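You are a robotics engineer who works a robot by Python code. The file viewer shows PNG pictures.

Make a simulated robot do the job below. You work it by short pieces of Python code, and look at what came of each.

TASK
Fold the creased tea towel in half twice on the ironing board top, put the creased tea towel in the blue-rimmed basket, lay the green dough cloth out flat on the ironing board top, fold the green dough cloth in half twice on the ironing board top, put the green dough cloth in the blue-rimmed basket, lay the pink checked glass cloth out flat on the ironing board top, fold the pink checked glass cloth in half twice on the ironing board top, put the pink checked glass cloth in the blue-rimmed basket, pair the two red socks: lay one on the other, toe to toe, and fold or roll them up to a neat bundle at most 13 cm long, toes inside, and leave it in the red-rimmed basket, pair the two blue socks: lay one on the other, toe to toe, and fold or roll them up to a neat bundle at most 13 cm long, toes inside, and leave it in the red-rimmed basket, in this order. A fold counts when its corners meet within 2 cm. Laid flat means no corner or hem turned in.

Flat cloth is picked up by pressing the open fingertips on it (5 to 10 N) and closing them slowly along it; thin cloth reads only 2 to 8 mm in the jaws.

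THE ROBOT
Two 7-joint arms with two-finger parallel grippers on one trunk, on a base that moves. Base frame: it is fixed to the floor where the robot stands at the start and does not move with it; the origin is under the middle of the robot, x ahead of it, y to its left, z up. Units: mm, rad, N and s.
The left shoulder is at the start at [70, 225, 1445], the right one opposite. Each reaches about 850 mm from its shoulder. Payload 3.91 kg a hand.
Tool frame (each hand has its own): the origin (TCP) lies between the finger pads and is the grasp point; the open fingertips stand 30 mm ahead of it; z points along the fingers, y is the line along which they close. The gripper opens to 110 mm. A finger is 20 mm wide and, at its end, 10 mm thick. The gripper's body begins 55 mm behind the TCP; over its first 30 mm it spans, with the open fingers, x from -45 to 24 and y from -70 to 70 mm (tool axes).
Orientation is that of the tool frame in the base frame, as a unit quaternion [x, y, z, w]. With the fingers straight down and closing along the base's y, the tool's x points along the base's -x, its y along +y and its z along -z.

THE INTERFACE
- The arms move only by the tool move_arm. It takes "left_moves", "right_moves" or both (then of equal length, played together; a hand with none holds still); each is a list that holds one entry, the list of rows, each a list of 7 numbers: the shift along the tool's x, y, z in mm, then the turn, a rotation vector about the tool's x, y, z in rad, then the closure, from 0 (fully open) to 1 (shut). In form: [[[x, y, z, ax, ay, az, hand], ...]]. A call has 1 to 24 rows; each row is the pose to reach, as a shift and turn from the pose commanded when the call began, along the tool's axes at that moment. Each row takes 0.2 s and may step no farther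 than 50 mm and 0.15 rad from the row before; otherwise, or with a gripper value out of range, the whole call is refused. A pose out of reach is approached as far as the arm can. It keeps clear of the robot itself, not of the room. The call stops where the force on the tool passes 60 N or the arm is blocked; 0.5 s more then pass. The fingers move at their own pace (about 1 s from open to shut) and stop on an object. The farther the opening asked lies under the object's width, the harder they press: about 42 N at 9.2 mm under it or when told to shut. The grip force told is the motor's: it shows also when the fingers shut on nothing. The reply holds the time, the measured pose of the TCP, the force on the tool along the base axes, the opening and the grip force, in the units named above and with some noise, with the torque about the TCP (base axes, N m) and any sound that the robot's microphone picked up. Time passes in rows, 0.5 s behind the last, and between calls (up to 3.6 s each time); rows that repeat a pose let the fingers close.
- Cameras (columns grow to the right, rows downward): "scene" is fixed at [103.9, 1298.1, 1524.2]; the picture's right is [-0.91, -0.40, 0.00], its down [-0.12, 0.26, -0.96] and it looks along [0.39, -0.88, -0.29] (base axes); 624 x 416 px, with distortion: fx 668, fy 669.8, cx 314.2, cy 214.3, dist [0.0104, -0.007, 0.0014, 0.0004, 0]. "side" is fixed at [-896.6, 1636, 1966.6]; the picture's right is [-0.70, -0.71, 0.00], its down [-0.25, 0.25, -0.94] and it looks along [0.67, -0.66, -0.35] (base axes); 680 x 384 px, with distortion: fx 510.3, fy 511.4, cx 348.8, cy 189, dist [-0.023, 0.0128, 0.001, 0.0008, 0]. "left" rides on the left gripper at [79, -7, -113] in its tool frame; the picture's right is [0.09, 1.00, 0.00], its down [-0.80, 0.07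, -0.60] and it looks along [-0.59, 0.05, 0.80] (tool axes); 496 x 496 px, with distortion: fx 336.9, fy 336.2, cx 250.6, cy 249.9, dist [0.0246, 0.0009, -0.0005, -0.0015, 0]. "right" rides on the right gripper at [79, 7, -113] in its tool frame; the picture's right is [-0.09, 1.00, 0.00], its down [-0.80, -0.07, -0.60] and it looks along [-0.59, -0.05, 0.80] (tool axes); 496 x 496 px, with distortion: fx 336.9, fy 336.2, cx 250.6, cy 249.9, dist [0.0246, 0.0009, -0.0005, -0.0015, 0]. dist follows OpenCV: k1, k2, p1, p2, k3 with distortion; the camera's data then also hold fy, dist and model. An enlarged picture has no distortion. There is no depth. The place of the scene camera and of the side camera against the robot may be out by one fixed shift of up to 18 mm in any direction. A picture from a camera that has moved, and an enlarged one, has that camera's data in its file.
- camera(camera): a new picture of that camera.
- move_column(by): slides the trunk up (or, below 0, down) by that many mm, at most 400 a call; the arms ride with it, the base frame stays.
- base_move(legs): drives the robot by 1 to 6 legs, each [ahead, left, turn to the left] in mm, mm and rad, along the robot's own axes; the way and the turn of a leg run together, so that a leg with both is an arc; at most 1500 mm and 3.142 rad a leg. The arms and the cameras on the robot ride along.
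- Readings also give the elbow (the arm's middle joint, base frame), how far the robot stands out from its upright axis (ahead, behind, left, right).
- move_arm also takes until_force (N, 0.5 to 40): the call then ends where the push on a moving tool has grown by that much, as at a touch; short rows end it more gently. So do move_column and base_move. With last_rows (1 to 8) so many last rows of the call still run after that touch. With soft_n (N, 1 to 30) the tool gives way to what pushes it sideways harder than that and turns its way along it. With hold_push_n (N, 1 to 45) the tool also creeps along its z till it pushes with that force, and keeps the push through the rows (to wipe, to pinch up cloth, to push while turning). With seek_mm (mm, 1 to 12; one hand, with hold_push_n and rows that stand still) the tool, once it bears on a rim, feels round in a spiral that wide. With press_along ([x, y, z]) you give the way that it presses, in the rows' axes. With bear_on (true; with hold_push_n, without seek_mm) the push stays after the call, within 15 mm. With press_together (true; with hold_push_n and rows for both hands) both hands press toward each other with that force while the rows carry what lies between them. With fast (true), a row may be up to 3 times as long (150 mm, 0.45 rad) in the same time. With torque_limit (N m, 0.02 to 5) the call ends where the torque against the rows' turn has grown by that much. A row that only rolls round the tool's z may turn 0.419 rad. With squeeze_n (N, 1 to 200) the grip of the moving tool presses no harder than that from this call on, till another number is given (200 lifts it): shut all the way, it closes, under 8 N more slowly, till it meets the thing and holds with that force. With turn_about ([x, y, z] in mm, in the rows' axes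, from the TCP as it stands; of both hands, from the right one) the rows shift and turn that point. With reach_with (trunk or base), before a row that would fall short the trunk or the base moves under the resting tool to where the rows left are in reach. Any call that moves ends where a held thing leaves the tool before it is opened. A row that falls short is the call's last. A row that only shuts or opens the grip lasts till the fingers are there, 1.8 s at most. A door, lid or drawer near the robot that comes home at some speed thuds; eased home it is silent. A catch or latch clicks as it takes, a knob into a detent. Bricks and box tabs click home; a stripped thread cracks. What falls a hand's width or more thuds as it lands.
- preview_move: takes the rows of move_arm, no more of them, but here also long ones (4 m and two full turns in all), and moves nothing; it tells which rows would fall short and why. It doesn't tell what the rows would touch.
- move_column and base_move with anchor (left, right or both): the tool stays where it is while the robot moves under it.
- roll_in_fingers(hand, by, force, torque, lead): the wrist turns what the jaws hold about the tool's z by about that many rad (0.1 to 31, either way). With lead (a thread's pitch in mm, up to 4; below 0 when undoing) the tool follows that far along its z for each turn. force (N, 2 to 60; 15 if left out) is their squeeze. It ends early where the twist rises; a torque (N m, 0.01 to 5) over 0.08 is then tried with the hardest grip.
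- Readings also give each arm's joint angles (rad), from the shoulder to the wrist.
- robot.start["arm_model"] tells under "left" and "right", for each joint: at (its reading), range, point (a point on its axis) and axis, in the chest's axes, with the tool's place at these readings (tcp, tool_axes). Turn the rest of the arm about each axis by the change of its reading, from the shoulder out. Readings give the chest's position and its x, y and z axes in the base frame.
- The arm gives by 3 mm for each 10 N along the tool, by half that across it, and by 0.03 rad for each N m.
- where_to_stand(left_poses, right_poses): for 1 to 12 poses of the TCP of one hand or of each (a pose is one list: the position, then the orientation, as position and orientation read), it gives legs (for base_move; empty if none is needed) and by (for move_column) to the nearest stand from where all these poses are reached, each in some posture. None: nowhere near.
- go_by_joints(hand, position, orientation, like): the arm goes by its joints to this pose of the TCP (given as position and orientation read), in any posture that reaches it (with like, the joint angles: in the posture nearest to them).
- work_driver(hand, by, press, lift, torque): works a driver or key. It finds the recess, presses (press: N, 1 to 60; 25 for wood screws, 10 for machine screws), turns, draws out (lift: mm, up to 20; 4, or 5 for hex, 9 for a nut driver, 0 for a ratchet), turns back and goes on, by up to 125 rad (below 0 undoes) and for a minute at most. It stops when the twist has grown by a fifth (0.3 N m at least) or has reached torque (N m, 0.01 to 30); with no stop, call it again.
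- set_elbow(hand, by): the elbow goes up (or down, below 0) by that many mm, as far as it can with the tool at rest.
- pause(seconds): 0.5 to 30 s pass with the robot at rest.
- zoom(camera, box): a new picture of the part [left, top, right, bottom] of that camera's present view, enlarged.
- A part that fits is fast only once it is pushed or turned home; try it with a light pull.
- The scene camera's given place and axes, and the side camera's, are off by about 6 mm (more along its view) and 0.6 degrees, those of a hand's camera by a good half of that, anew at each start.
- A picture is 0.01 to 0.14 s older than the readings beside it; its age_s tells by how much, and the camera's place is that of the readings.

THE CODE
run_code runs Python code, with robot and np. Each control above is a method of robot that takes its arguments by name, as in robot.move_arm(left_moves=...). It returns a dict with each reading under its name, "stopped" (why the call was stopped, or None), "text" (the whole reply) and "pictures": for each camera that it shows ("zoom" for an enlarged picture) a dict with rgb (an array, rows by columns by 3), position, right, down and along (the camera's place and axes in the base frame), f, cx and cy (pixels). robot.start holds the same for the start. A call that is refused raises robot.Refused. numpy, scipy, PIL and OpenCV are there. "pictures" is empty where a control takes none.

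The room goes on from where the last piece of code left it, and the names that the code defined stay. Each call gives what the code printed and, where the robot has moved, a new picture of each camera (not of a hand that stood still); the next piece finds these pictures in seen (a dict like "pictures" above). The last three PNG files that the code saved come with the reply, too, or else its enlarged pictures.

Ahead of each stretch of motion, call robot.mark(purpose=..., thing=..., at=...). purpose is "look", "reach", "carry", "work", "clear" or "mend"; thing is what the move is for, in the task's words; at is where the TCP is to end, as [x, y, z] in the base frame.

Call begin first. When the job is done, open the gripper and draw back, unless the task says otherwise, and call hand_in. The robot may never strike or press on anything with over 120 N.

Request:
begin()

```text
The code runs in /workdir/runs/start0.
t: 0.0
left_position: [498.0, 253.3, 999.1]
left_orientation: [0.0, 1.0, 0.0, -0.001]
left_ft_force: [0.0, 0.0, 0.0]
left_ft_torque: [0.0, 0.0, 0.0]
left_width: 110.0
left_finger_force: 0.1
left_joint angles: [0.267, -0.094, 0.36, 1.47, -0.993, -1.784, 0.656]
left_elbow: [167.0, 204.0, 1161.0]
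right_position: [416.5, -152.4, 999.4]
right_orientation: [0.0, 1.0, 0.0, -0.001]
right_ft_force: [0.0, 0.0, 0.0]
right_ft_torque: [0.0, 0.0, 0.0]
right_width: 110.0
right_finger_force: 0.1
right_joint angles: [-0.091, -0.047, -0.106, 1.838, -0.309, -1.759, 0.405]
right_elbow: [63.0, -209.0, 1145.0]
trunk travel left (down, up): [-940.0, 0.0]
robot x, y, heading: [2.3, 0.6, -0.0]
stands out: [550.0, 260.0, 350.0, 280.0]
chest position: [4.6, 0.4, 1444.8]
chest axes: [[1.0, 0.0, -0.0032], [0.0, 1.0, -0.0003], [0.0032, 0.0003, 1.0]]
at 0 s; pictures: scene, right, left, side
```

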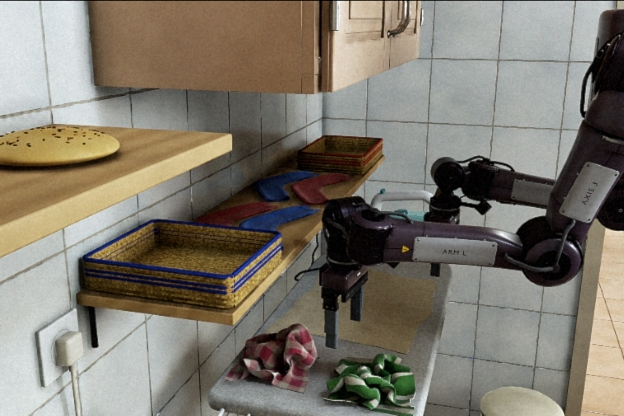

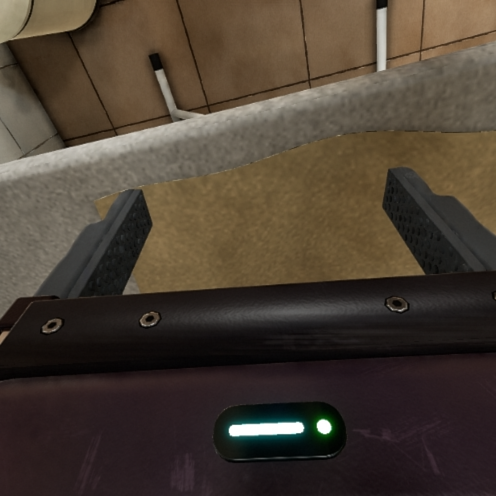

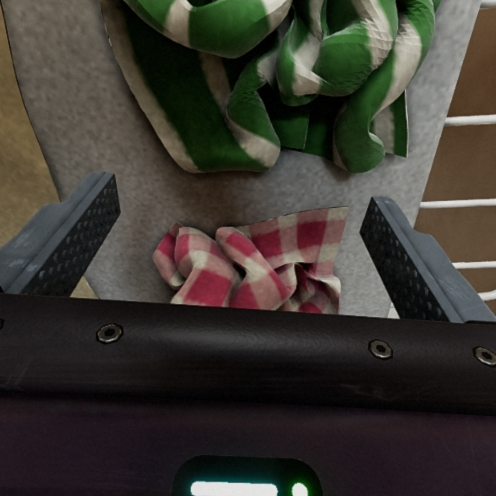

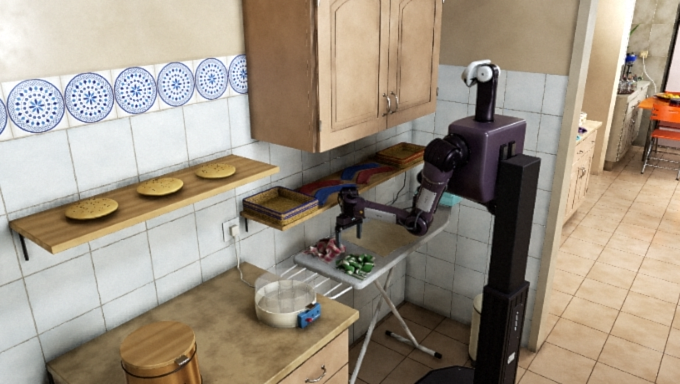

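```python
import numpy as np, cv2
from PIL import Image
print(robot.start.keys())
print(robot.start['arm_model'])
for k,v in robot.start['pictures'].items():
    print(k,{a:(b if a!='rgb' else b.shape) for a,b in v.items()})
z1=robot.zoom(camera='scene',box=[190,236,470,416])
z2=robot.zoom(camera='scene',box=[60,120,400,340])
z3=robot.zoom(camera='side',box=[230,130,480,320])
print(z1['text'])
print({a:(b if a!='rgb' else b.shape) for a,b in z1['pictures']['zoom'].items()})
```

```text
dict_keys(['stopped', 'text', 't', 'left_position', 'left_orientation', 'left_ft_force', 'left_ft_torque', 'left_width', 'left_finger_force', 'left_joint angles', 'left_elbow', 'right_position', 'right_orientation', 'right_ft_force', 'right_ft_torque', 'right_width', 'right_finger_force', 'right_joint angles', 'right_elbow', 'trunk travel left (down, up)', 'robot x, y, heading', 'stands out', 'chest position', 'chest axes', 'pictures', 'arm_model'])
{'left': {'at': [0.26651, -0.09407, 0.35901, 1.47009, -0.99362, -1.7832, 0.65607], 'range': [[-1.15192, 2.96706], [-0.40143, 2.56563], [-2.56563, 2.56563], [0.03491, 2.51327], [-1.46608, 1.46608], [-2.00713, 2.00713], [-3.00197, 3.00197]], 'point': [[65.4, 154.6, 0.4], [65.4, 224.6, 0.5], [89.3, 216.1, -85.9], [163.2, 203.5, -283.1], [432.7, 297.4, -268.4], [490.7, 252.7, -252.2], [490.9, 252.7, -307.2]], 'axis': [[0.0, -1.0, -0.0003], [0.9638, -0.0001, 0.2665], [-0.2653, 0.0937, 0.9596], [0.3153, -0.9321, 0.1782], [-0.1723, 0.1284, 0.9766], [-0.6101, -0.7923, -0.0035], [-0.0053, -0.0003, 1.0]], 'slides': [False, False, False, False, False, False, False], 'tcp': [491.7, 252.7, -442.2], 'tool_axes': [[-1.0, 0.0002, -0.0053], [0.0002, 1.0, 0.0003], [0.0053, 0.0003, -1.0]]}, 'right': {'at': [-0.09093, -0.04712, -0.10647, 1.83818, -0.3091, -1.75947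, 0.40509], 'range': [[-1.15192, 2.96706], [-0.40143, 2.56563], [-2.56563, 2.56563], [0.03491, 2.51327], [-1.46608, 1.46608], [-2.00713, 2.00713], [-3.00197, 3.00197]], 'point': [[65.4, -155.4, 0.4], [65.4, -225.4, 0.3], [57.5, -221.2, -89.2], [59.0, -209.1, -299.8], [341.5, -182.0, -267.1], [409.1, -152.9, -252.7], [409.4, -152.9, -307.7]], 'axis': [[0.0, -1.0, -0.0003], [-0.9962, 0.0, 0.0876], [-0.0875, 0.0475, -0.995], [0.1017, -0.9932, -0.0563], [0.1775, 0.0738, -0.9814], [0.3946, -0.9189, 0.0022], [0.0053, -0.0002, -1.0]], 'slides': [False, False, False, False, False, False, False], 'tcp': [410.1, -153.0, -442.7], 'tool_axes': [[-1.0, -0.0005, -0.0053], [-0.0005, 1.0, -0.0002], [0.0053, -0.0002, -1.0]]}}
scene {'position': array([ 103.9, 1298.1, 1524.2]), 'right': array([-0.9144, -0.4049,  0.    ]), 'down': array([-0.1168,  0.2636, -0.9575]), 'along': array([ 0.3877, -0.8755, -0.2883]), 'f': 668.0, 'cx': 314.2, 'cy': 214.3, 'fy': 669.8, 'dist': array([ 0.0104, -0.007 ,  0.0014,  0.0004,  0.    ]), 'model': 'radial', 'age_s': 0.093, 'rgb': (416, 624, 3)}
right {'position': array([ 338. , -145.9, 1113.4]), 'right': array([ 8.780e-02,  9.962e-01, -2.000e-04]), 'down': array([ 0.8009, -0.0705,  0.5947]), 'along': array([ 0.5923, -0.0523, -0.804 ]), 'f': 336.9, 'cx': 250.6, 'cy': 249.9, 'fy': 336.2, 'dist': array([ 0.0246,  0.0009, -0.0005, -0.0015,  0.    ]), 'model': 'radial', 'age_s': 0.098, 'rgb': (496, 496, 3)}
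left {'position': array([ 419.7,  246.4, 1113. ]), 'right': array([-8.730e-02,  9.961e-01,  3.000e-04]), 'down': array([0.8009, 0.07  , 0.5947]), 'along': array([ 0.5924,  0.0521, -0.8039]), 'f': 336.9, 'cx': 250.6, 'cy': 249.9, 'fy': 336.2, 'dist': array([ 0.0246,  0.0009, -0.0005, -0.0015,  0.    ]), 'model': 'radial', 'age_s': 0.115, 'rgb': (496, 496, 3)}
side {'position': array([-896.6, 1636. , 1966.6]), 'right': array([-0.703 , -0.7111,  0.    ]), 'down': array([-0.2503,  0.2474, -0.936 ]), 'along': array([ 0.6657, -0.6581, -0.3519]), 'f': 510.3, 'cx': 348.8, 'cy': 189.0, 'fy': 511.4, 'dist': array([-0.023 ,  0.0128,  0.001 ,  0.0008,  0.    ]), 'model': 'radial', 'age_s': 0.123, 'rgb': (384, 680, 3)}
2.23 times; it has an f, cx and cy of its own
{'position': array([ 103.9, 1298.1, 1524.2]), 'right': array([-0.9144, -0.4049,  0.    ]), 'down': array([-0.1168,  0.2636, -0.9575]), 'along': array([ 0.3877, -0.8755, -0.2883]), 'f': 1489.6, 'cx': 276.8, 'cy': -41.1, 'age_s': 0.093, 'rgb': (414, 624, 3)}
at 0 s; pictures: 002_zoom.png, 003_zoom.png, 004_zoom.png
```

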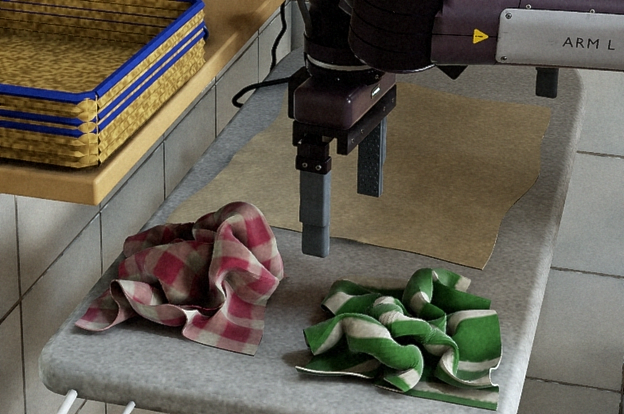

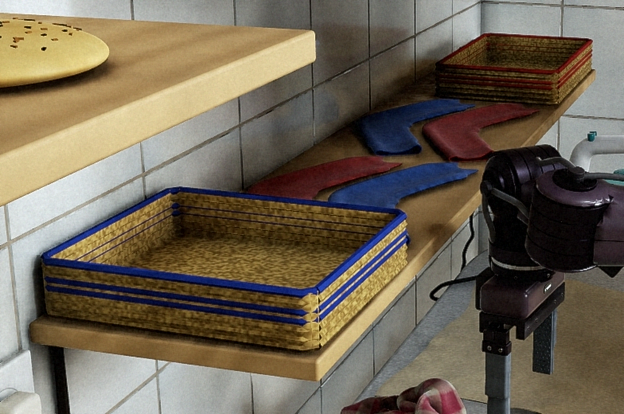

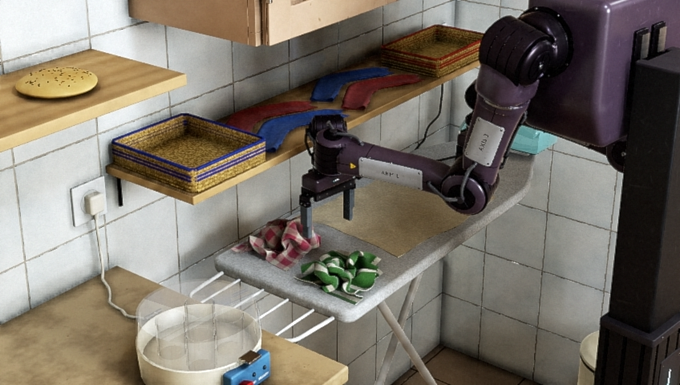

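```python
from scipy.spatial.transform import Rotation as Rot
def ray(p,u,v):
    fx=p['f']; fy=p.get('fy',fx)
    if 'dist' in p and p['dist'] is not None:
        K=np.array([[fx,0,p['cx']],[0,fy,p['cy']],[0,0,1.]])
        x,y=cv2.undistortPoints(np.array([[[u,v]]],float),K,np.array(p['dist'],float))[0,0]
    else:
        x=(u-p['cx'])/fx; y=(v-p['cy'])/fy
    d=np.array(p['right'])*x+np.array(p['down'])*y+np.array(p['along'])
    return np.array(p['position'],float), d/np.linalg.norm(d)
def onz(p,u,v,z):
    o,d=ray(p,u,v); return o+d*(z-o[2])/d[2]
def proj(p,P):
    P=np.atleast_2d(np.array(P,float))-np.array(p['position'])
    c=np.stack([P@p['right'],P@p['down'],P@p['along']],1)
    fx=p['f']; fy=p.get('fy',fx)
    x=c[:,0]/c[:,2]; y=c[:,1]/c[:,2]
    if 'dist' in p and p['dist'] is not None:
        k1,k2,p1,p2,k3=p['dist']; r2=x*x+y*y; r2=np.minimum(r2,3)
        rad=1+k1*r2+k2*r2**2+k3*r2**3
        x,y=x*rad+2*p1*x*y+p2*(r2+2*x*x), y*rad+p1*(r2+2*y*y)+2*p2*x*y
    u=fx*x+p['cx']; v=fy*y+p['cy']
    u=np.where(c[:,2]>1,u,-1e4)
    return np.stack([u,v],1)
def tri(*obs):
    A=np.zeros((3,3)); b=np.zeros(3); R=[]
    for p,u,v in obs:
        o,d=ray(p,u,v); M=np.eye(3)-np.outer(d,d); A+=M; b+=M@o; R.append((o,M))
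    P=np.linalg.solve(A,b)
    return P.round(1),[round(float(np.linalg.norm(M@(P-o))),1) for o,M in R]
def ortho(p,z,xr,yr,s=1.5,grid=50,name=None):
    # top view; image up = +x, image left = +y
    H=int((xr[1]-xr[0])*s); W=int((yr[1]-yr[0])*s)
    X=xr[1]-(np.arange(H)+.5)/s; Y=yr[1]-(np.arange(W)+.5)/s
    XX,YY=np.meshgrid(X,Y,indexing='ij')
    uv=proj(p,np.stack([XX.ravel(),YY.ravel(),np.full(XX.size,z)],1)).astype(np.float32)
    im=cv2.remap(np.ascontiguousarray(p['rgb']),uv[:,0].reshape(H,W),uv[:,1].reshape(H,W),cv2.INTER_CUBIC)
    if grid:
        ov=im.copy()
        for x in range(int(np.ceil(xr[0]/grid))*grid,int(xr[1])+1,grid):
            r=int((xr[1]-x)*s); cv2.line(ov,(0,r),(W,r),(0,255,255),1); cv2.putText(im,str(x),(2,r-2),0,0.4,(255,255,0),1);cv2.putText(ov,str(x),(2,r-2),0,0.4,(255,255,0),1)
        for y in range(int(np.ceil(yr[0]/grid))*grid,int(yr[1])+1,grid):
            c=int((yr[1]-y)*s); cv2.line(ov,(c,0),(c,H),(0,255,255),1); cv2.putText(im,str(y),(c+2,12),0,0.4,(255,255,0),1);cv2.putText(ov,str(y),(c+2,12),0,0.4,(255,255,0),1)
        im=cv2.addWeighted(im,0.75,ov,0.25,0)
    if name: Image.fromarray(im).save(name)
    return im
S0=robot.start['pictures']
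Z1=z1['pictures']['zoom'];Z2=z2['pictures']['zoom'];Z3=z3['pictures']['zoom']
# pink corner
print(tri((Z1,254,355),(S0['left'],349,207)))
print(tri((Z1,497,410),(S0['left'],408,157)))
print(tri((Z1,296,367),(S0['left'],408,157)))
print('basket corner',tri((Z2,316,291),(Z3,196,168)), tri((Z2,44,260),(Z3,113,140)),tri((Z2,172,189),(Z3,185,114)),tri((Z2,404,214),(Z3,265,139)))
print('shelf corner',tri((Z2,321,360),(Z3,193,196)),tri((Z2,30,322),(Z3,107,166)))
print('red basket',tri((Z2,558,70),(Z3,438,59)),tri((Z2,437,63),(Z3,382,46)),tri((Z2,485,35),(Z3,438,25)))
print('towel corner',tri((Z1,483,269),(Z3,397,257)))
print('cupboard',tri((S0['scene'],331,92),(S0['side'],319,153)),tri((S0['scene'],95,87),(S0['side'],252,139)),tri((S0['scene'],418,56),(S0['side'],436,110)))
```

```text
(array([548.3, 338.2, 871.7]), [0.9, 0.9])
(array([415.6, 341.6, 901.1]), [72.7, 72.7])
(array([499.6, 363.1, 886.8]), [2.1, 2.1])
basket corner (array([ 566.8,  541.7, 1178.1]), [8.6, 8.6]) (array([ 821.2,  558.4, 1169.3]), [7.7, 7.7]) (array([ 839.7,  358.9, 1171.2]), [6.4, 6.4]) (array([ 590.8,  344.6, 1176.4]), [8.1, 8.1])
shelf corner (array([ 549.1,  566.1, 1133.7]), [8.2, 8.2]) (array([ 826.2,  575.3, 1116.8]), [5.6, 5.6])
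red basket (array([ 682.2, -320.5, 1179.5]), [10.9, 10.9]) (array([ 871.5, -318.4, 1174.3]), [10.9, 10.9]) (array([ 916.9, -605.8, 1166.7]), [11.5, 11.5])
towel corner (array([423.2, 120.3, 881. ]), [10.7, 10.7])
cupboard (array([ 457.5,  448.6, 1426.1]), [5.6, 5.6]) (array([ 834.2,  484.7, 1417.3]), [2.7, 2.7]) (array([ 585.8, -447.5, 1427.7]), [12.7, 12.7])
at 0 s; pictures: none, as the robot has not moved
```

```python
a=ortho(S0['scene'],870,(300,950),(-800,500),s=0.9,grid=100)
b=ortho(Z3,870,(300,950),(-800,500),s=0.9,grid=100)
Image.fromarray(np.vstack([a,b])).save('o1.png')
a=ortho(S0['right'],870,(300,800),(-450,500),s=1.2,grid=50)
b=ortho(S0['left'],870,(300,800),(-450,500),s=1.2,grid=50)
Image.fromarray(np.vstack([a,b])).save('o2.png')
a=ortho(Z2,1125,(500,1000),(-700,650),s=0.9,grid=100)
b=ortho(Z3,1125,(500,1000),(-700,650),s=0.9,grid=100)
Image.fromarray(np.vstack([a,b])).save('o3.png')
```

```text
at 0 s; pictures: o1.png, o2.png, o3.png
```

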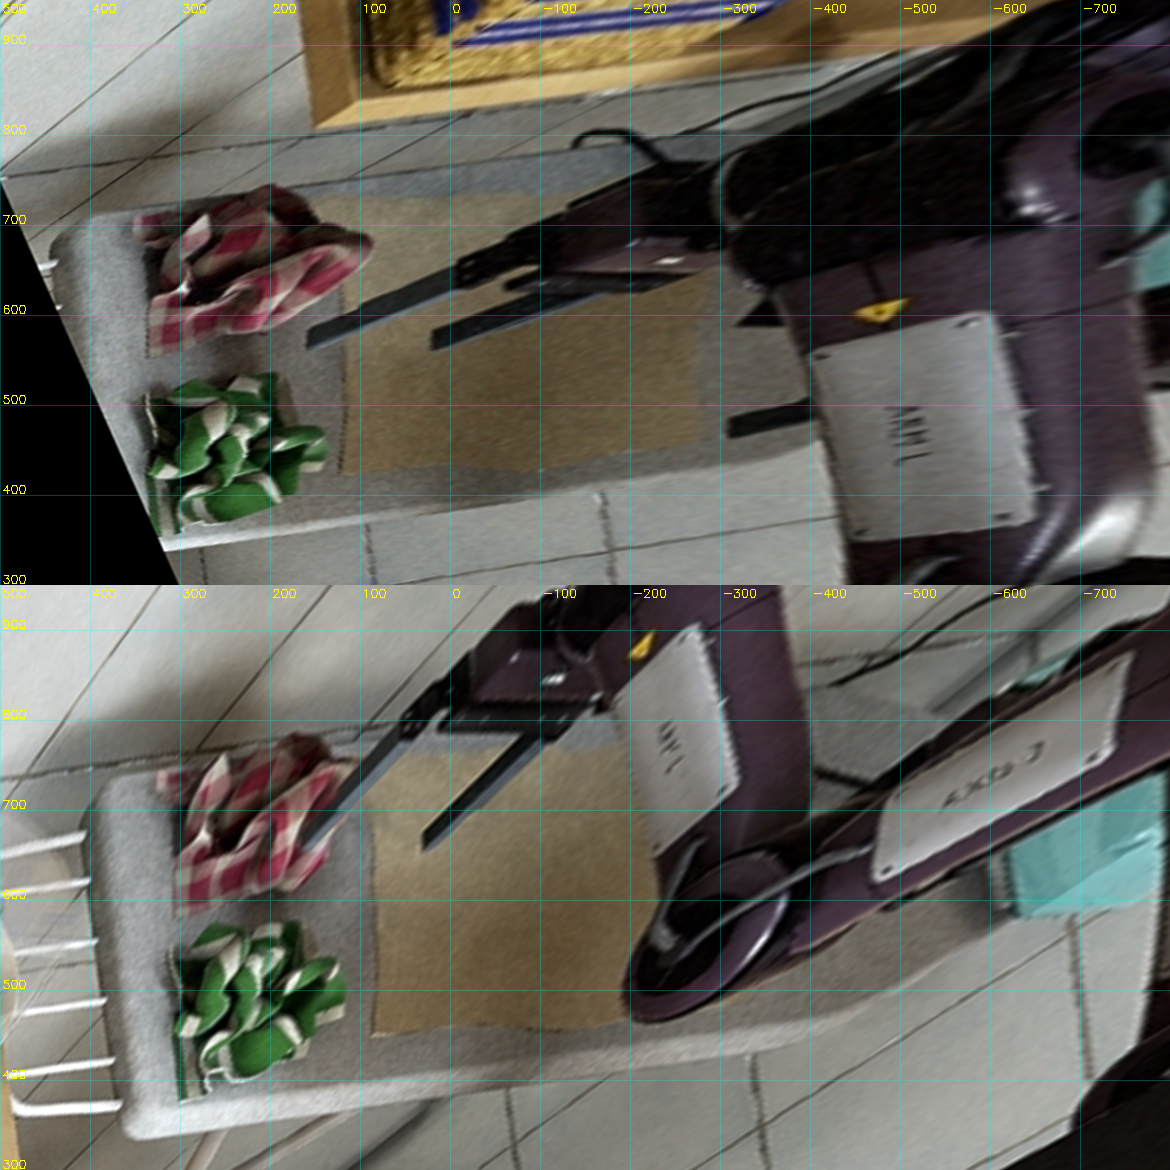

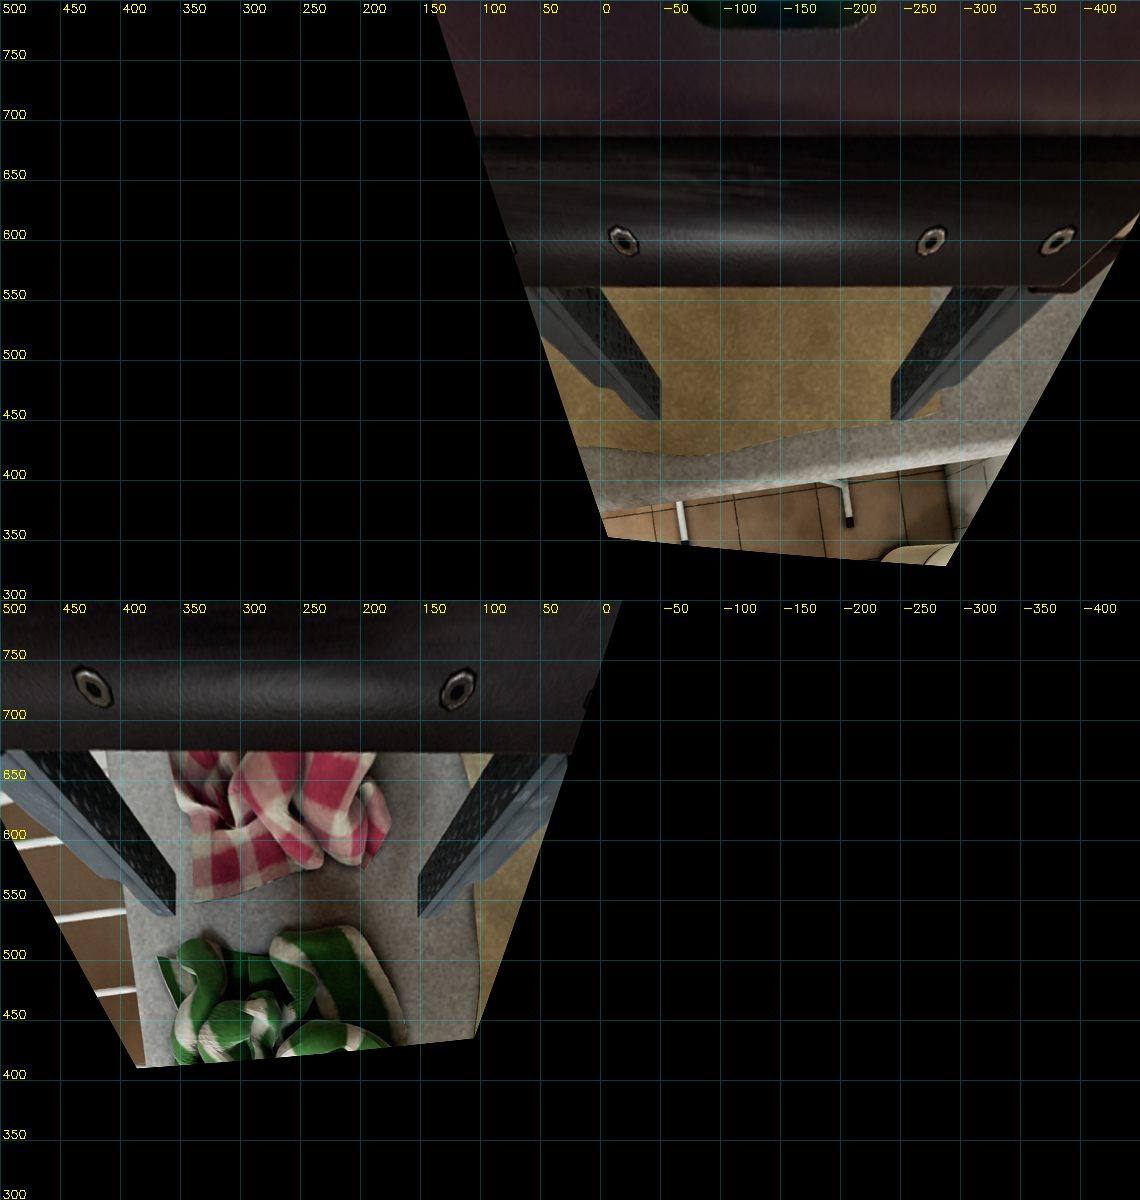

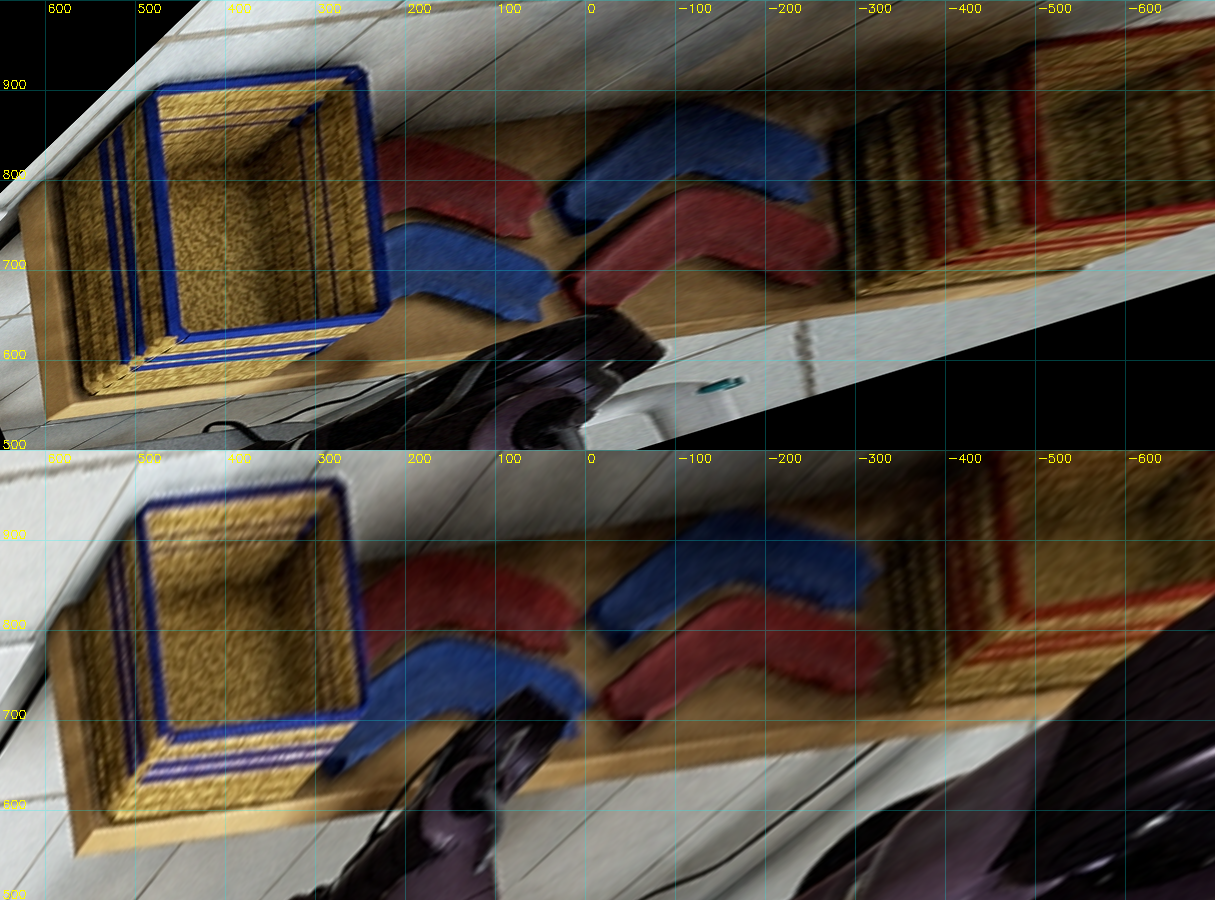

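```python
def Z(cam,box):
    return robot.zoom(camera=cam,box=[int(round(b)) for b in box])['pictures']['zoom']
Za=Z('scene',[290,185,410,365]); Zb=Z('scene',[330,345,430,415]); Zc=Z('scene',[215,315,325,400])
for q in (Za,Zb,Zc): print(q['rgb'].shape,q['f'])
```

```text
(414, 624, 3) 1541.9
(414, 624, 3) 3969.3
(414, 624, 3) 3268.0
at 0 s; pictures: 005_zoom.png, 006_zoom.png, 007_zoom.png
```

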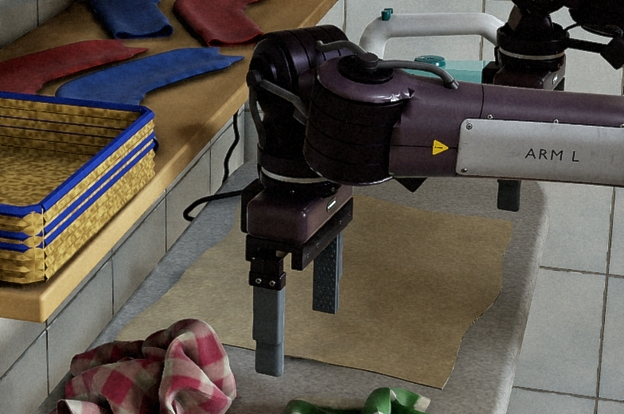

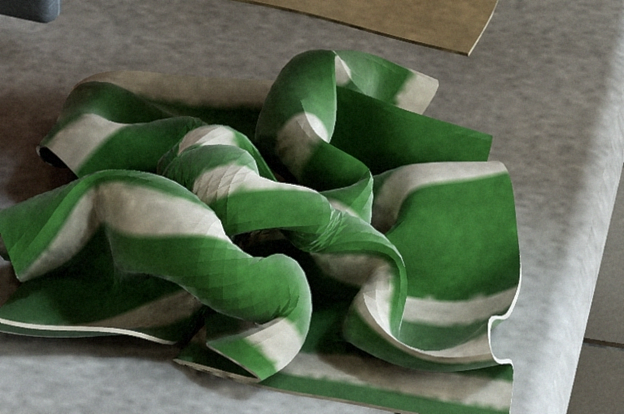

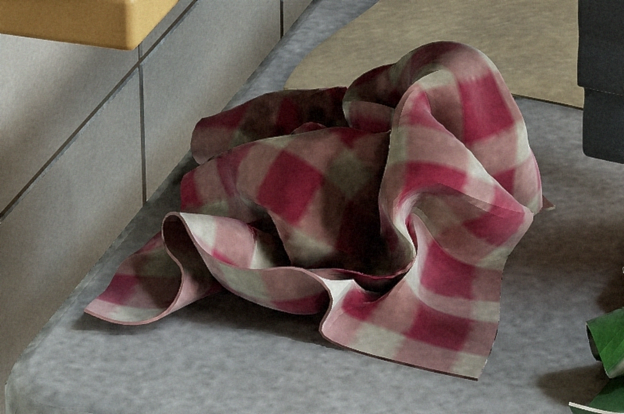

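```python
def mark_pts(p,pts,col=(255,0,255)):
    im=p['rgb'].copy()
    for u,v in proj(p,pts):
        if abs(u)<5000 and abs(v)<5000: cv2.drawMarker(im,(int(round(u)),int(round(v))),col,cv2.MARKER_CROSS,9,1)
    return im
def pose(r,h): return np.array(r[h+'_position'],float), Rot.from_quat(r[h+'_orientation'])
def tips(r,h):
    P,R=pose(r,h); w=r[h+'_width']/2
    return np.array([P+R.apply([x,s*y,30]) for s in(1,-1) for y in (w,w+10) for x in(-10,10)])
r0=robot.start
T=np.vstack([tips(r0,'left'),tips(r0,'right')])
Zd=Z('scene',[290,290,394,360]); Ze=Z('side',[310,200,424,264]); Zf=Z('scene',[380,190,484,260])
Image.fromarray(cv2.resize(mark_pts(Zd,T),None,fx=1.5,fy=1.5)).save('a.png')
Image.fromarray(cv2.resize(mark_pts(Ze,T),None,fx=1.5,fy=1.5)).save('b.png')
Image.fromarray(cv2.resize(mark_pts(Zf,T),None,fx=1.5,fy=1.5)).save('c.png')
print(T.round(1)); print(proj(Zd,T)*1.5); print(proj(Ze,T)*1.5);print(proj(Zf,T)*1.5)
```

```text
[[ 507.9  308.3  969.1]
 [ 487.9  308.3  969.1]
 [ 507.9  318.3  969.1]
 [ 487.9  318.3  969.1]
 [ 507.9  198.3  969.1]
 [ 487.9  198.3  969.1]
 [ 507.9  188.3  969.1]
 [ 487.9  188.3  969.1]
 [ 426.4  -97.4  969.4]
 [ 406.4  -97.4  969.4]
 [ 426.4  -87.4  969.4]
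 [ 406.4  -87.4  969.4]
 [ 426.4 -207.4  969.4]
 [ 406.4 -207.4  969.4]
 [ 426.4 -217.4  969.4]
 [ 406.4 -217.4  969.4]]
[[ 378.04349489  451.52978862]
 [ 471.60576234  470.57257541]
 [ 358.71477514  473.24764694]
 [ 452.85047112  492.57787645]
 [ 573.20232657  232.24822671]
 [ 660.87135284  248.5101052 ]
 [ 589.49723325  213.93917783]
 [ 676.66569096  229.97884589]
 [1286.7377252  -175.22050223]
 [1364.81531371 -163.53429688]
 [1276.89398497 -161.85577559]
 [1355.37897518 -150.03127284]
 [1387.9224672  -312.5977984 ]
 [1461.77922112 -302.28578063]
 [1396.52150688 -324.27261022]
 [1470.0167777  -314.0733955 ]]
[[ 256.00759871  440.71611045]
 [ 285.32522321  454.60403958]
 [ 240.66087823  447.5958843 ]
 [ 269.97308067  461.56937451]
 [ 418.84907822  367.71598285]
 [ 448.18834775  380.71232006]
 [ 433.13064799  361.31370488]
 [ 462.46868798  374.23326657]
 [ 929.18309743  238.36124393]
 [ 959.66145627  249.85418345]
 [ 917.08822858  244.0598085 ]
 [ 947.58332574  255.61718377]
 [1057.92909719  177.70185167]
 [1088.20575779  188.52011782]
 [1069.25622682  172.36501168]
 [1099.51308393  183.12490173]]
[[-420.77967303 1336.11740811]
 [-327.43923455 1355.11504591]
 [-440.06256587 1357.78377505]
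 [-346.15005841 1377.06817407]
 [-226.08354799 1117.35574598]
 [-138.62237826 1133.57906881]
 [-209.82727529 1099.09010646]
 [-122.86548732 1115.0917457 ]
 [ 485.76011287  710.85309419]
 [ 563.6525854   722.51159244]
 [ 475.93971139  724.18613409]
 [ 554.2386197   735.98260184]
 [ 586.70495359  573.80150906]
 [ 660.38659881  584.08907783]
 [ 595.28360561  562.15437733]
 [ 668.60462477  572.32941049]]
at 0 s; pictures: a.png, b.png, c.png
```

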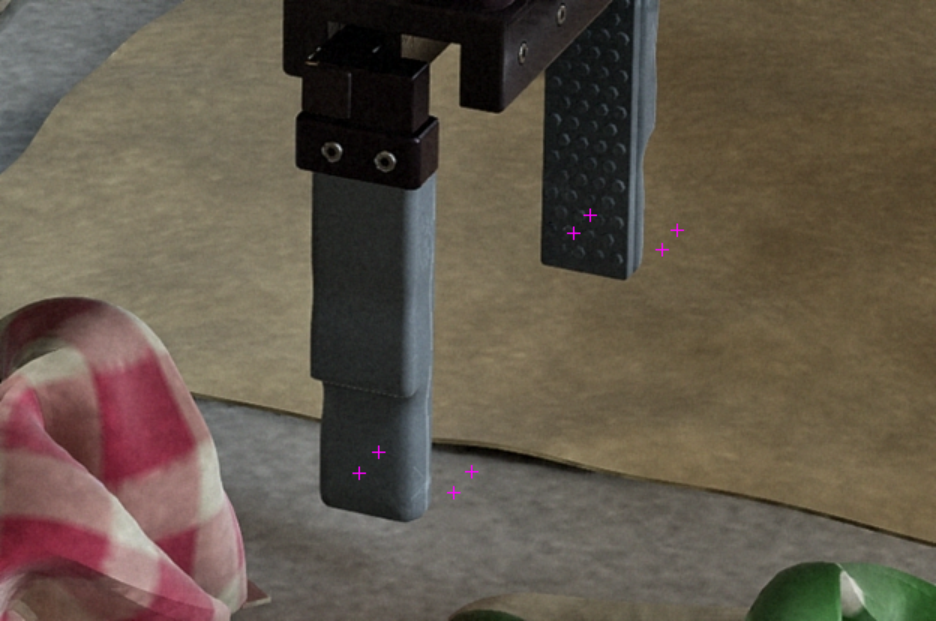

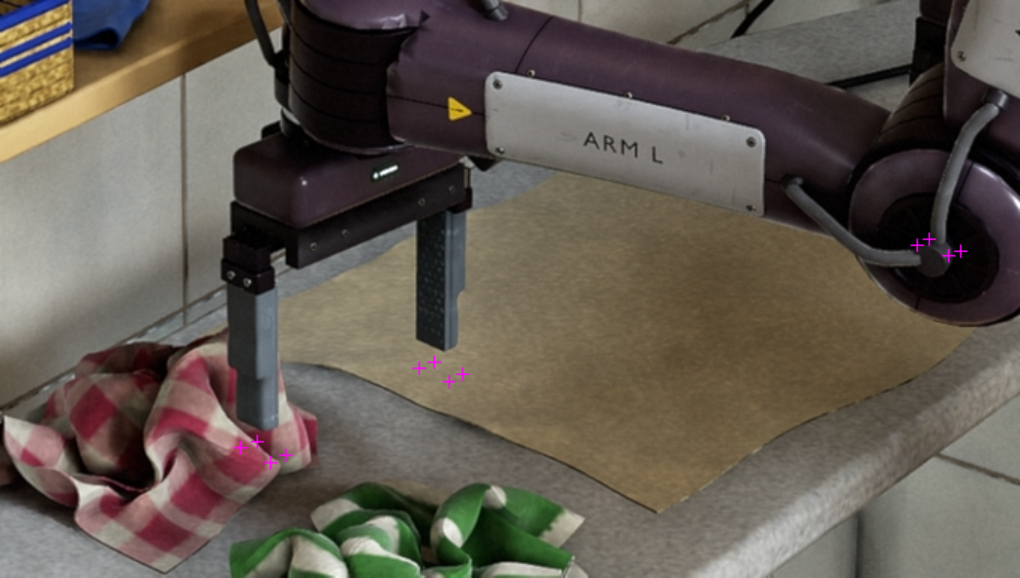

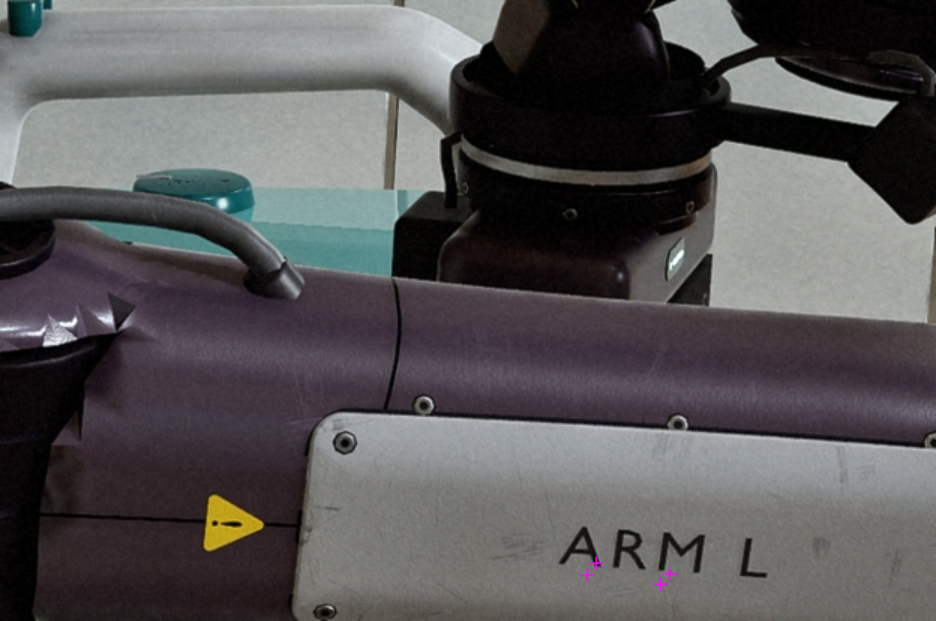

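```python
Zl=Z('left',[300,110,440,250]); Zl2=Z('left',[60,120,200,260]); Zr=Z('right',[70,130,210,270]); Zr2=Z('right',[320,110,460,250])
Image.fromarray(np.hstack([mark_pts(Zl2,T[:8]),mark_pts(Zl,T[:8])])).save('a.png')
Image.fromarray(np.hstack([mark_pts(Zr,T[8:]),mark_pts(Zr2,T[8:])])).save('b.png')
Zg=Z('scene',[375,255,479,325]); Zh=Z('side',[290,235,404,299])
Image.fromarray(np.vstack([np.pad(Zg['rgb'],((0,0),(0,56),(0,0))),Zh['rgb']])).save('c.png')
print(Zl['rgb'].shape,Zg['rgb'].shape,Zh['rgb'].shape)
```

```text
(496, 496, 3) (414, 624, 3) (385, 680, 3)
at 0 s; pictures: a.png, b.png, c.png
```

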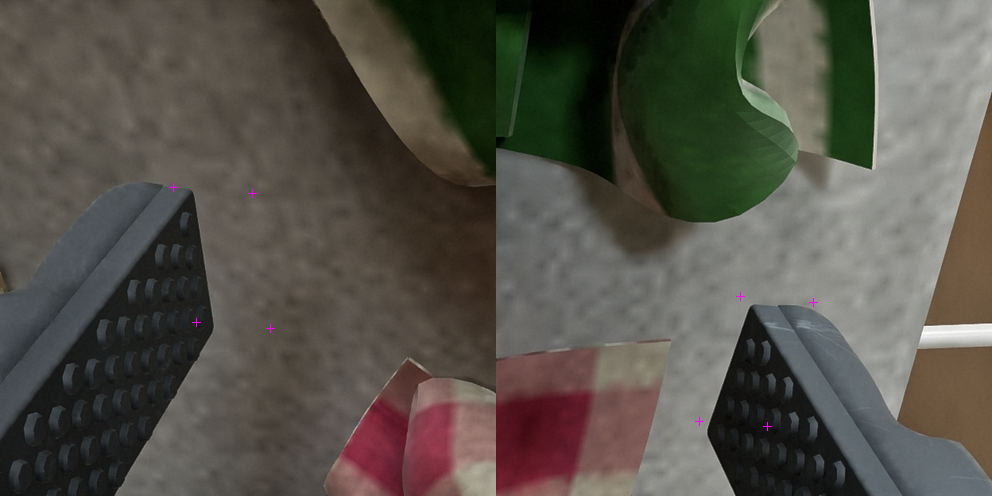

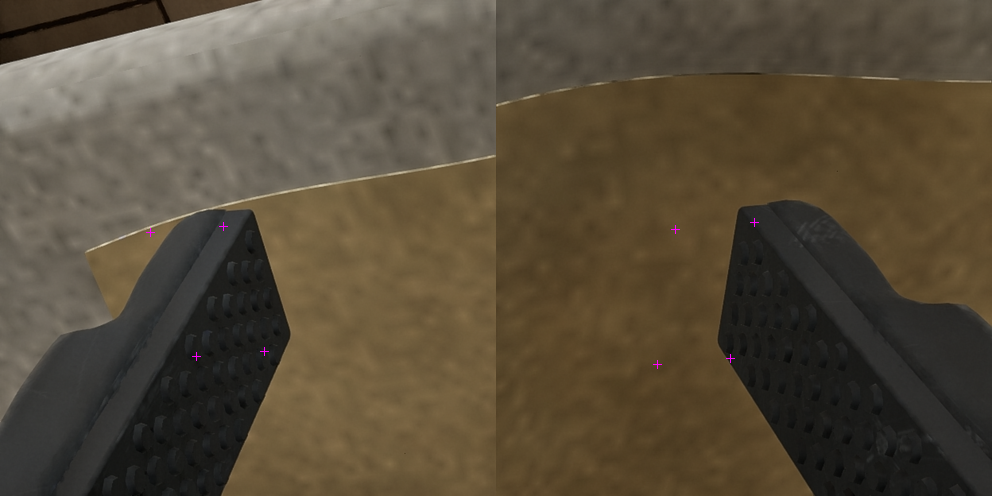

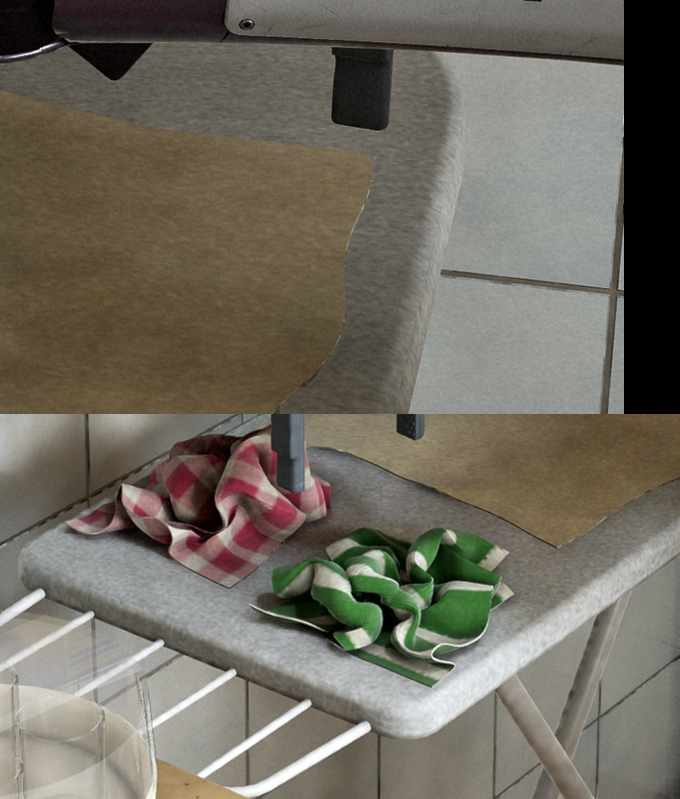

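```python
from scipy.optimize import least_squares
CAMS=['scene','side','left','right']
def corr(p,cam,x):
    # x: rot (camera axes, rad), shift (camera axes, mm)
    A=np.stack([p['right'],p['down'],p['along']],1)
    U,_,Vt=np.linalg.svd(A); A=U@Vt
    B=A@Rot.from_rotvec(x[:3]).as_matrix()
    q=dict(p); q['right'],q['down'],q['along']=B[:,0],B[:,1],B[:,2]
    q['position']=np.array(p['position'])+A@x[3:6]
    return q
def light(p): return {k:v for k,v in p.items() if k!='rgb'}
def tp(r,h,x,y,z=30):
    P,R=pose(r,h); return P+R.apply([x,y,z])
K=[] # known: cam,pic,uv,point,sigma(px), gapdir
def addK(cam,p,uv,r,h,x,side,outer=False,s=2):
    w=r[h+'_width']/2+(10 if outer else 0)
    P,R=pose(r,h)
    K.append((cam,light(p),np.array(uv,float),tp(r,h,x,side*w),s,R.apply([0,side*(0 if outer else 1),0])))
k=1/1.5
addK('scene',Zd,(320*k,503*k),r0,'left',-10,1,True,3);addK('scene',Zd,(414*k,523*k),r0,'left',10,1,True,3)
addK('scene',Zd,(541*k,263*k),r0,'left',-10,-1,False,2);addK('scene',Zd,(628*k,280*k),r0,'left',10,-1,False,2)
addK('scene',Zg,(331,123),r0,'right',-10,1,True,3);addK('scene',Zg,(383,131),r0,'right',10,1,True,3)
addK('side',Ze,(238*k,417*k),r0,'left',-10,1,True);addK('side',Ze,(265*k,431*k),r0,'left',10,1,True)
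addK('side',Ze,(417*k,339*k),r0,'left',-10,-1);addK('side',Ze,(445*k,352*k),r0,'left',10,-1)
addK('left',Zl2,(192,189),r0,'left',10,-1,s=3);addK('left',Zl2,(214,327),r0,'left',-10,-1,s=3)
addK('left',Zl,(255,304),r0,'left',10,1,s=3);addK('left',Zl,(210,433),r0,'left',-10,1,s=3)
addK('right',Zr,(252,209),r0,'right',10,-1,s=3);addK('right',Zr,(291,336),r0,'right',-10,-1,s=3)
addK('right',Zr2,(242,206),r0,'right',10,1,s=3);addK('right',Zr2,(221,345),r0,'right',-10,1,s=3)
U={} # unknown points: name -> (on_board, [(cam,pic,uv,s)])
def addU(n,onb,*obs): U.setdefault(n,[onb,[]])[1].extend([(c,light(p),np.array(uv,float),s) for c,p,uv,s in obs])
addU('pinkA',True,('scene',Zc,(478,379),1.5),('left',Zl,(174,340),2),('side',Zh,(228,587-414),1.5))
addU('greenA',False,('scene',Z1,(296,367),1.5),('left',Zl,(376,169),2),('side',Zh,(250,605-414),1.5))
addU('pinkB',False,('scene',Zc,(554,206),2),('left',Zl2,(410,358),2))
addU('pinkC',False,('scene',Zc,(84,311),1.5),('side',Zh,(66,522-414),1.5))
addU('towNL',True,('scene',Zb,(470,53),1.5),('side',Zh,(557,547-414),1.5))
addU('towNR',True,('scene',Zg,(371,156),1.5),('right',Zr,(86,251),2))
addU('greenB',False,('scene',Zb,(438,81),2),('side',Zh,(509,551-414),1.5))
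addU('greenC',True,('scene',Z1,(497,410),1.5),('side',Zh,(432,687-414),1.5))
addU('bk1',False,('scene',Z2,(316,291),3),('side',Z3,(196,168),3))
addU('bk2',False,('scene',Z2,(44,260),3),('side',Z3,(113,140),3))
addU('bk3',False,('scene',Z2,(172,189),3),('side',Z3,(185,114),3))
addU('bk4',False,('scene',Z2,(404,214),3),('side',Z3,(265,139),3))
addU('rk1',False,('scene',Z2,(558,70),3),('side',Z3,(438,59),3))
addU('rk2',False,('scene',Z2,(437,63),3),('side',Z3,(382,46),3))
addU('rk3',False,('scene',Z2,(485,35),3),('side',Z3,(438,25),3))
CAL={c:np.zeros(6) for c in CAMS}; ZB=875.; ZBprior=None
def bundle(verbose=True):
    global ZB
    names=list(U)
    p0=[tri(*[(corr(p,c,CAL[c]),*uv) for c,p,uv,s in U[n][1]])[0] for n in names]
    x0=np.concatenate([np.concatenate([CAL[c] for c in CAMS]),[ZB,1.5],np.ravel(p0)])
    def f(x,show=False):
        C={c:x[6*i:6*i+6] for i,c in enumerate(CAMS)}; zb,g=x[24:26]; res=[]
        for c in CAMS:
            sr,st=(0.008,np.array([10,10,14])) if c in('scene','side') else (0.005,np.array([2.5,2.5,5]))
            res+=list(C[c][:3]/sr)+list(C[c][3:]/st)
        res.append((g-1.5)/1)
        if ZBprior: res.append((zb-ZBprior)/0.7)
        for c,p,uv,P,s,gd in K:
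            e=proj(corr(p,c,C[c]),P+g*gd)[0]-uv; res+=list(e/s)
            if show and np.abs(e/s).max()>1.5: print('K',c,uv.round(),e.round(1))
        for i,n in enumerate(names):
            P=x[26+3*i:29+3*i]
            if U[n][0]: res.append((P[2]-zb-1.5)/1.0)
            es=[]
            for c,p,uv,s in U[n][1]:
                e=proj(corr(p,c,C[c]),P)[0]-uv; res+=list(e/s); es.append(e.round(1).tolist())
            if show: print(n,P.round(1),es)
        return np.array(res)
    sol=least_squares(f,x0,x_scale='jac',loss='soft_l1')
    for i,c in enumerate(CAMS): CAL[c]=sol.x[6*i:6*i+6]
    ZB=sol.x[24]
    if verbose:
        f(sol.x,True); print('ZB',ZB,'gap',sol.x[25])
        for c in CAMS: print(c,np.degrees(CAL[c][:3]).round(2),CAL[c][3:].round(1))
bundle()
def C(p,cam): return corr(p,cam,CAL[cam])
```

```text
pinkA [541.2 335.2 879.6] [[-0.1, 0.1], [0.1, 0.3], [0.9, 0.3]]
greenA [495.5 357.4 893. ] [[-0.4, 0.2], [-0.1, -0.6], [-0.7, -0.9]]
pinkB [567.6 204.1 879.1] [[1.0, 0.7], [-0.0, 0.7]]
pinkC [690.7 363.8 886.5] [[-0.0, -0.0], [-0.0, 0.1]]
towNL [415.3 119.8 879.7] [[-0.1, 0.1], [0.2, -0.1]]
towNR [ 454.6 -284.1  879.3] [[-0.1, -0.4], [0.1, -0.2]]
greenB [409.  180.4 900.9] [[-0.0, -0.7], [-0.1, 1.0]]
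greenC [342.5 329.5 879.6] [[-0.2, 0.4], [0.3, -0.2]]
bk1 [ 549.3  554.  1180. ] [[-0.1, -0.4], [0.1, 1.0]]
bk2 [ 786.8  581.  1176.9] [[-0.1, -0.2], [0.1, 0.6]]
bk3 [ 810.4  381.8 1178.4] [[0.2, 0.4], [-0.3, -1.1]]
bk4 [ 574.   358.6 1179.3] [[0.0, 0.0], [-0.0, -0.1]]
rk1 [ 666.1 -300.8 1183.6] [[0.0, 0.0], [-0.0, -0.1]]
rk2 [ 849.7 -293.5 1179.4] [[0.0, 0.0], [-0.0, -0.0]]
rk3 [ 895.3 -577.8 1172.9] [[0.1, 0.2], [-0.1, -0.4]]
ZB 878.0434612845003 gap 1.689194176814209
scene [ 0.39 -0.01 -0.34] [6.7 2.8 2.6]
side [-0.25  0.05 -0.14] [-0.1  4.  -4.5]
left [-0.07  0.11 -0.4 ] [ 2.8 -1.8  7.6]
right [-0.02 -0.1   0.07] [-5.6  2.2  1.4]
at 0 s; pictures: none, as the robot has not moved
```

```python
def ZC(cam,box): return C(Z(cam,box),cam)
Zi=ZC('scene',[240,240,380,345]); Zj=ZC('side',[320,195,450,268])
a=ortho(Zi,879,(380,820),(-400,200),s=1.5); b=ortho(Zj,879,(380,820),(-400,200),s=1.5)
Image.fromarray(np.vstack([a,b])).save('o1.png')
Image.fromarray(cv2.resize(Zi['rgb'],None,fx=1.5,fy=1.5)).save('a.png')
Zk=ZC('side',[230,60,480,240]); Image.fromarray(cv2.resize(Zk['rgb'],None,fx=1.5,fy=1.5)).save('b.png')
z2=C(Z2,'scene'); z3=C(Z3,'side')
print('shelf',tri((z2,321,360),(z3,193,196)),tri((z2,321,380),(z3,193,205)),tri((z2,30,322),(z3,107,166)))
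s0=C(S0['scene'],'scene'); sd0=C(S0['side'],'side')
print('cupboard',tri((s0,331,92),(sd0,319,153)),tri((s0,95,87),(sd0,252,139)),tri((s0,418,56),(sd0,436,110)))
```

```text
shelf (array([ 533.4,  576. , 1136. ]), [0.3, 0.3]) (array([ 533.2,  577.1, 1119. ]), [0.9, 0.9]) (array([ 792.6,  596.5, 1125.7]), [1.9, 1.9])
cupboard (array([ 442.9,  463.1, 1425.7]), [0.6, 0.6]) (array([ 798.5,  511.9, 1419.3]), [2.1, 2.1]) (array([ 572.1, -426.1, 1429.7]), [2.0, 2.0])
at 0 s; pictures: o1.png, a.png, b.png
```

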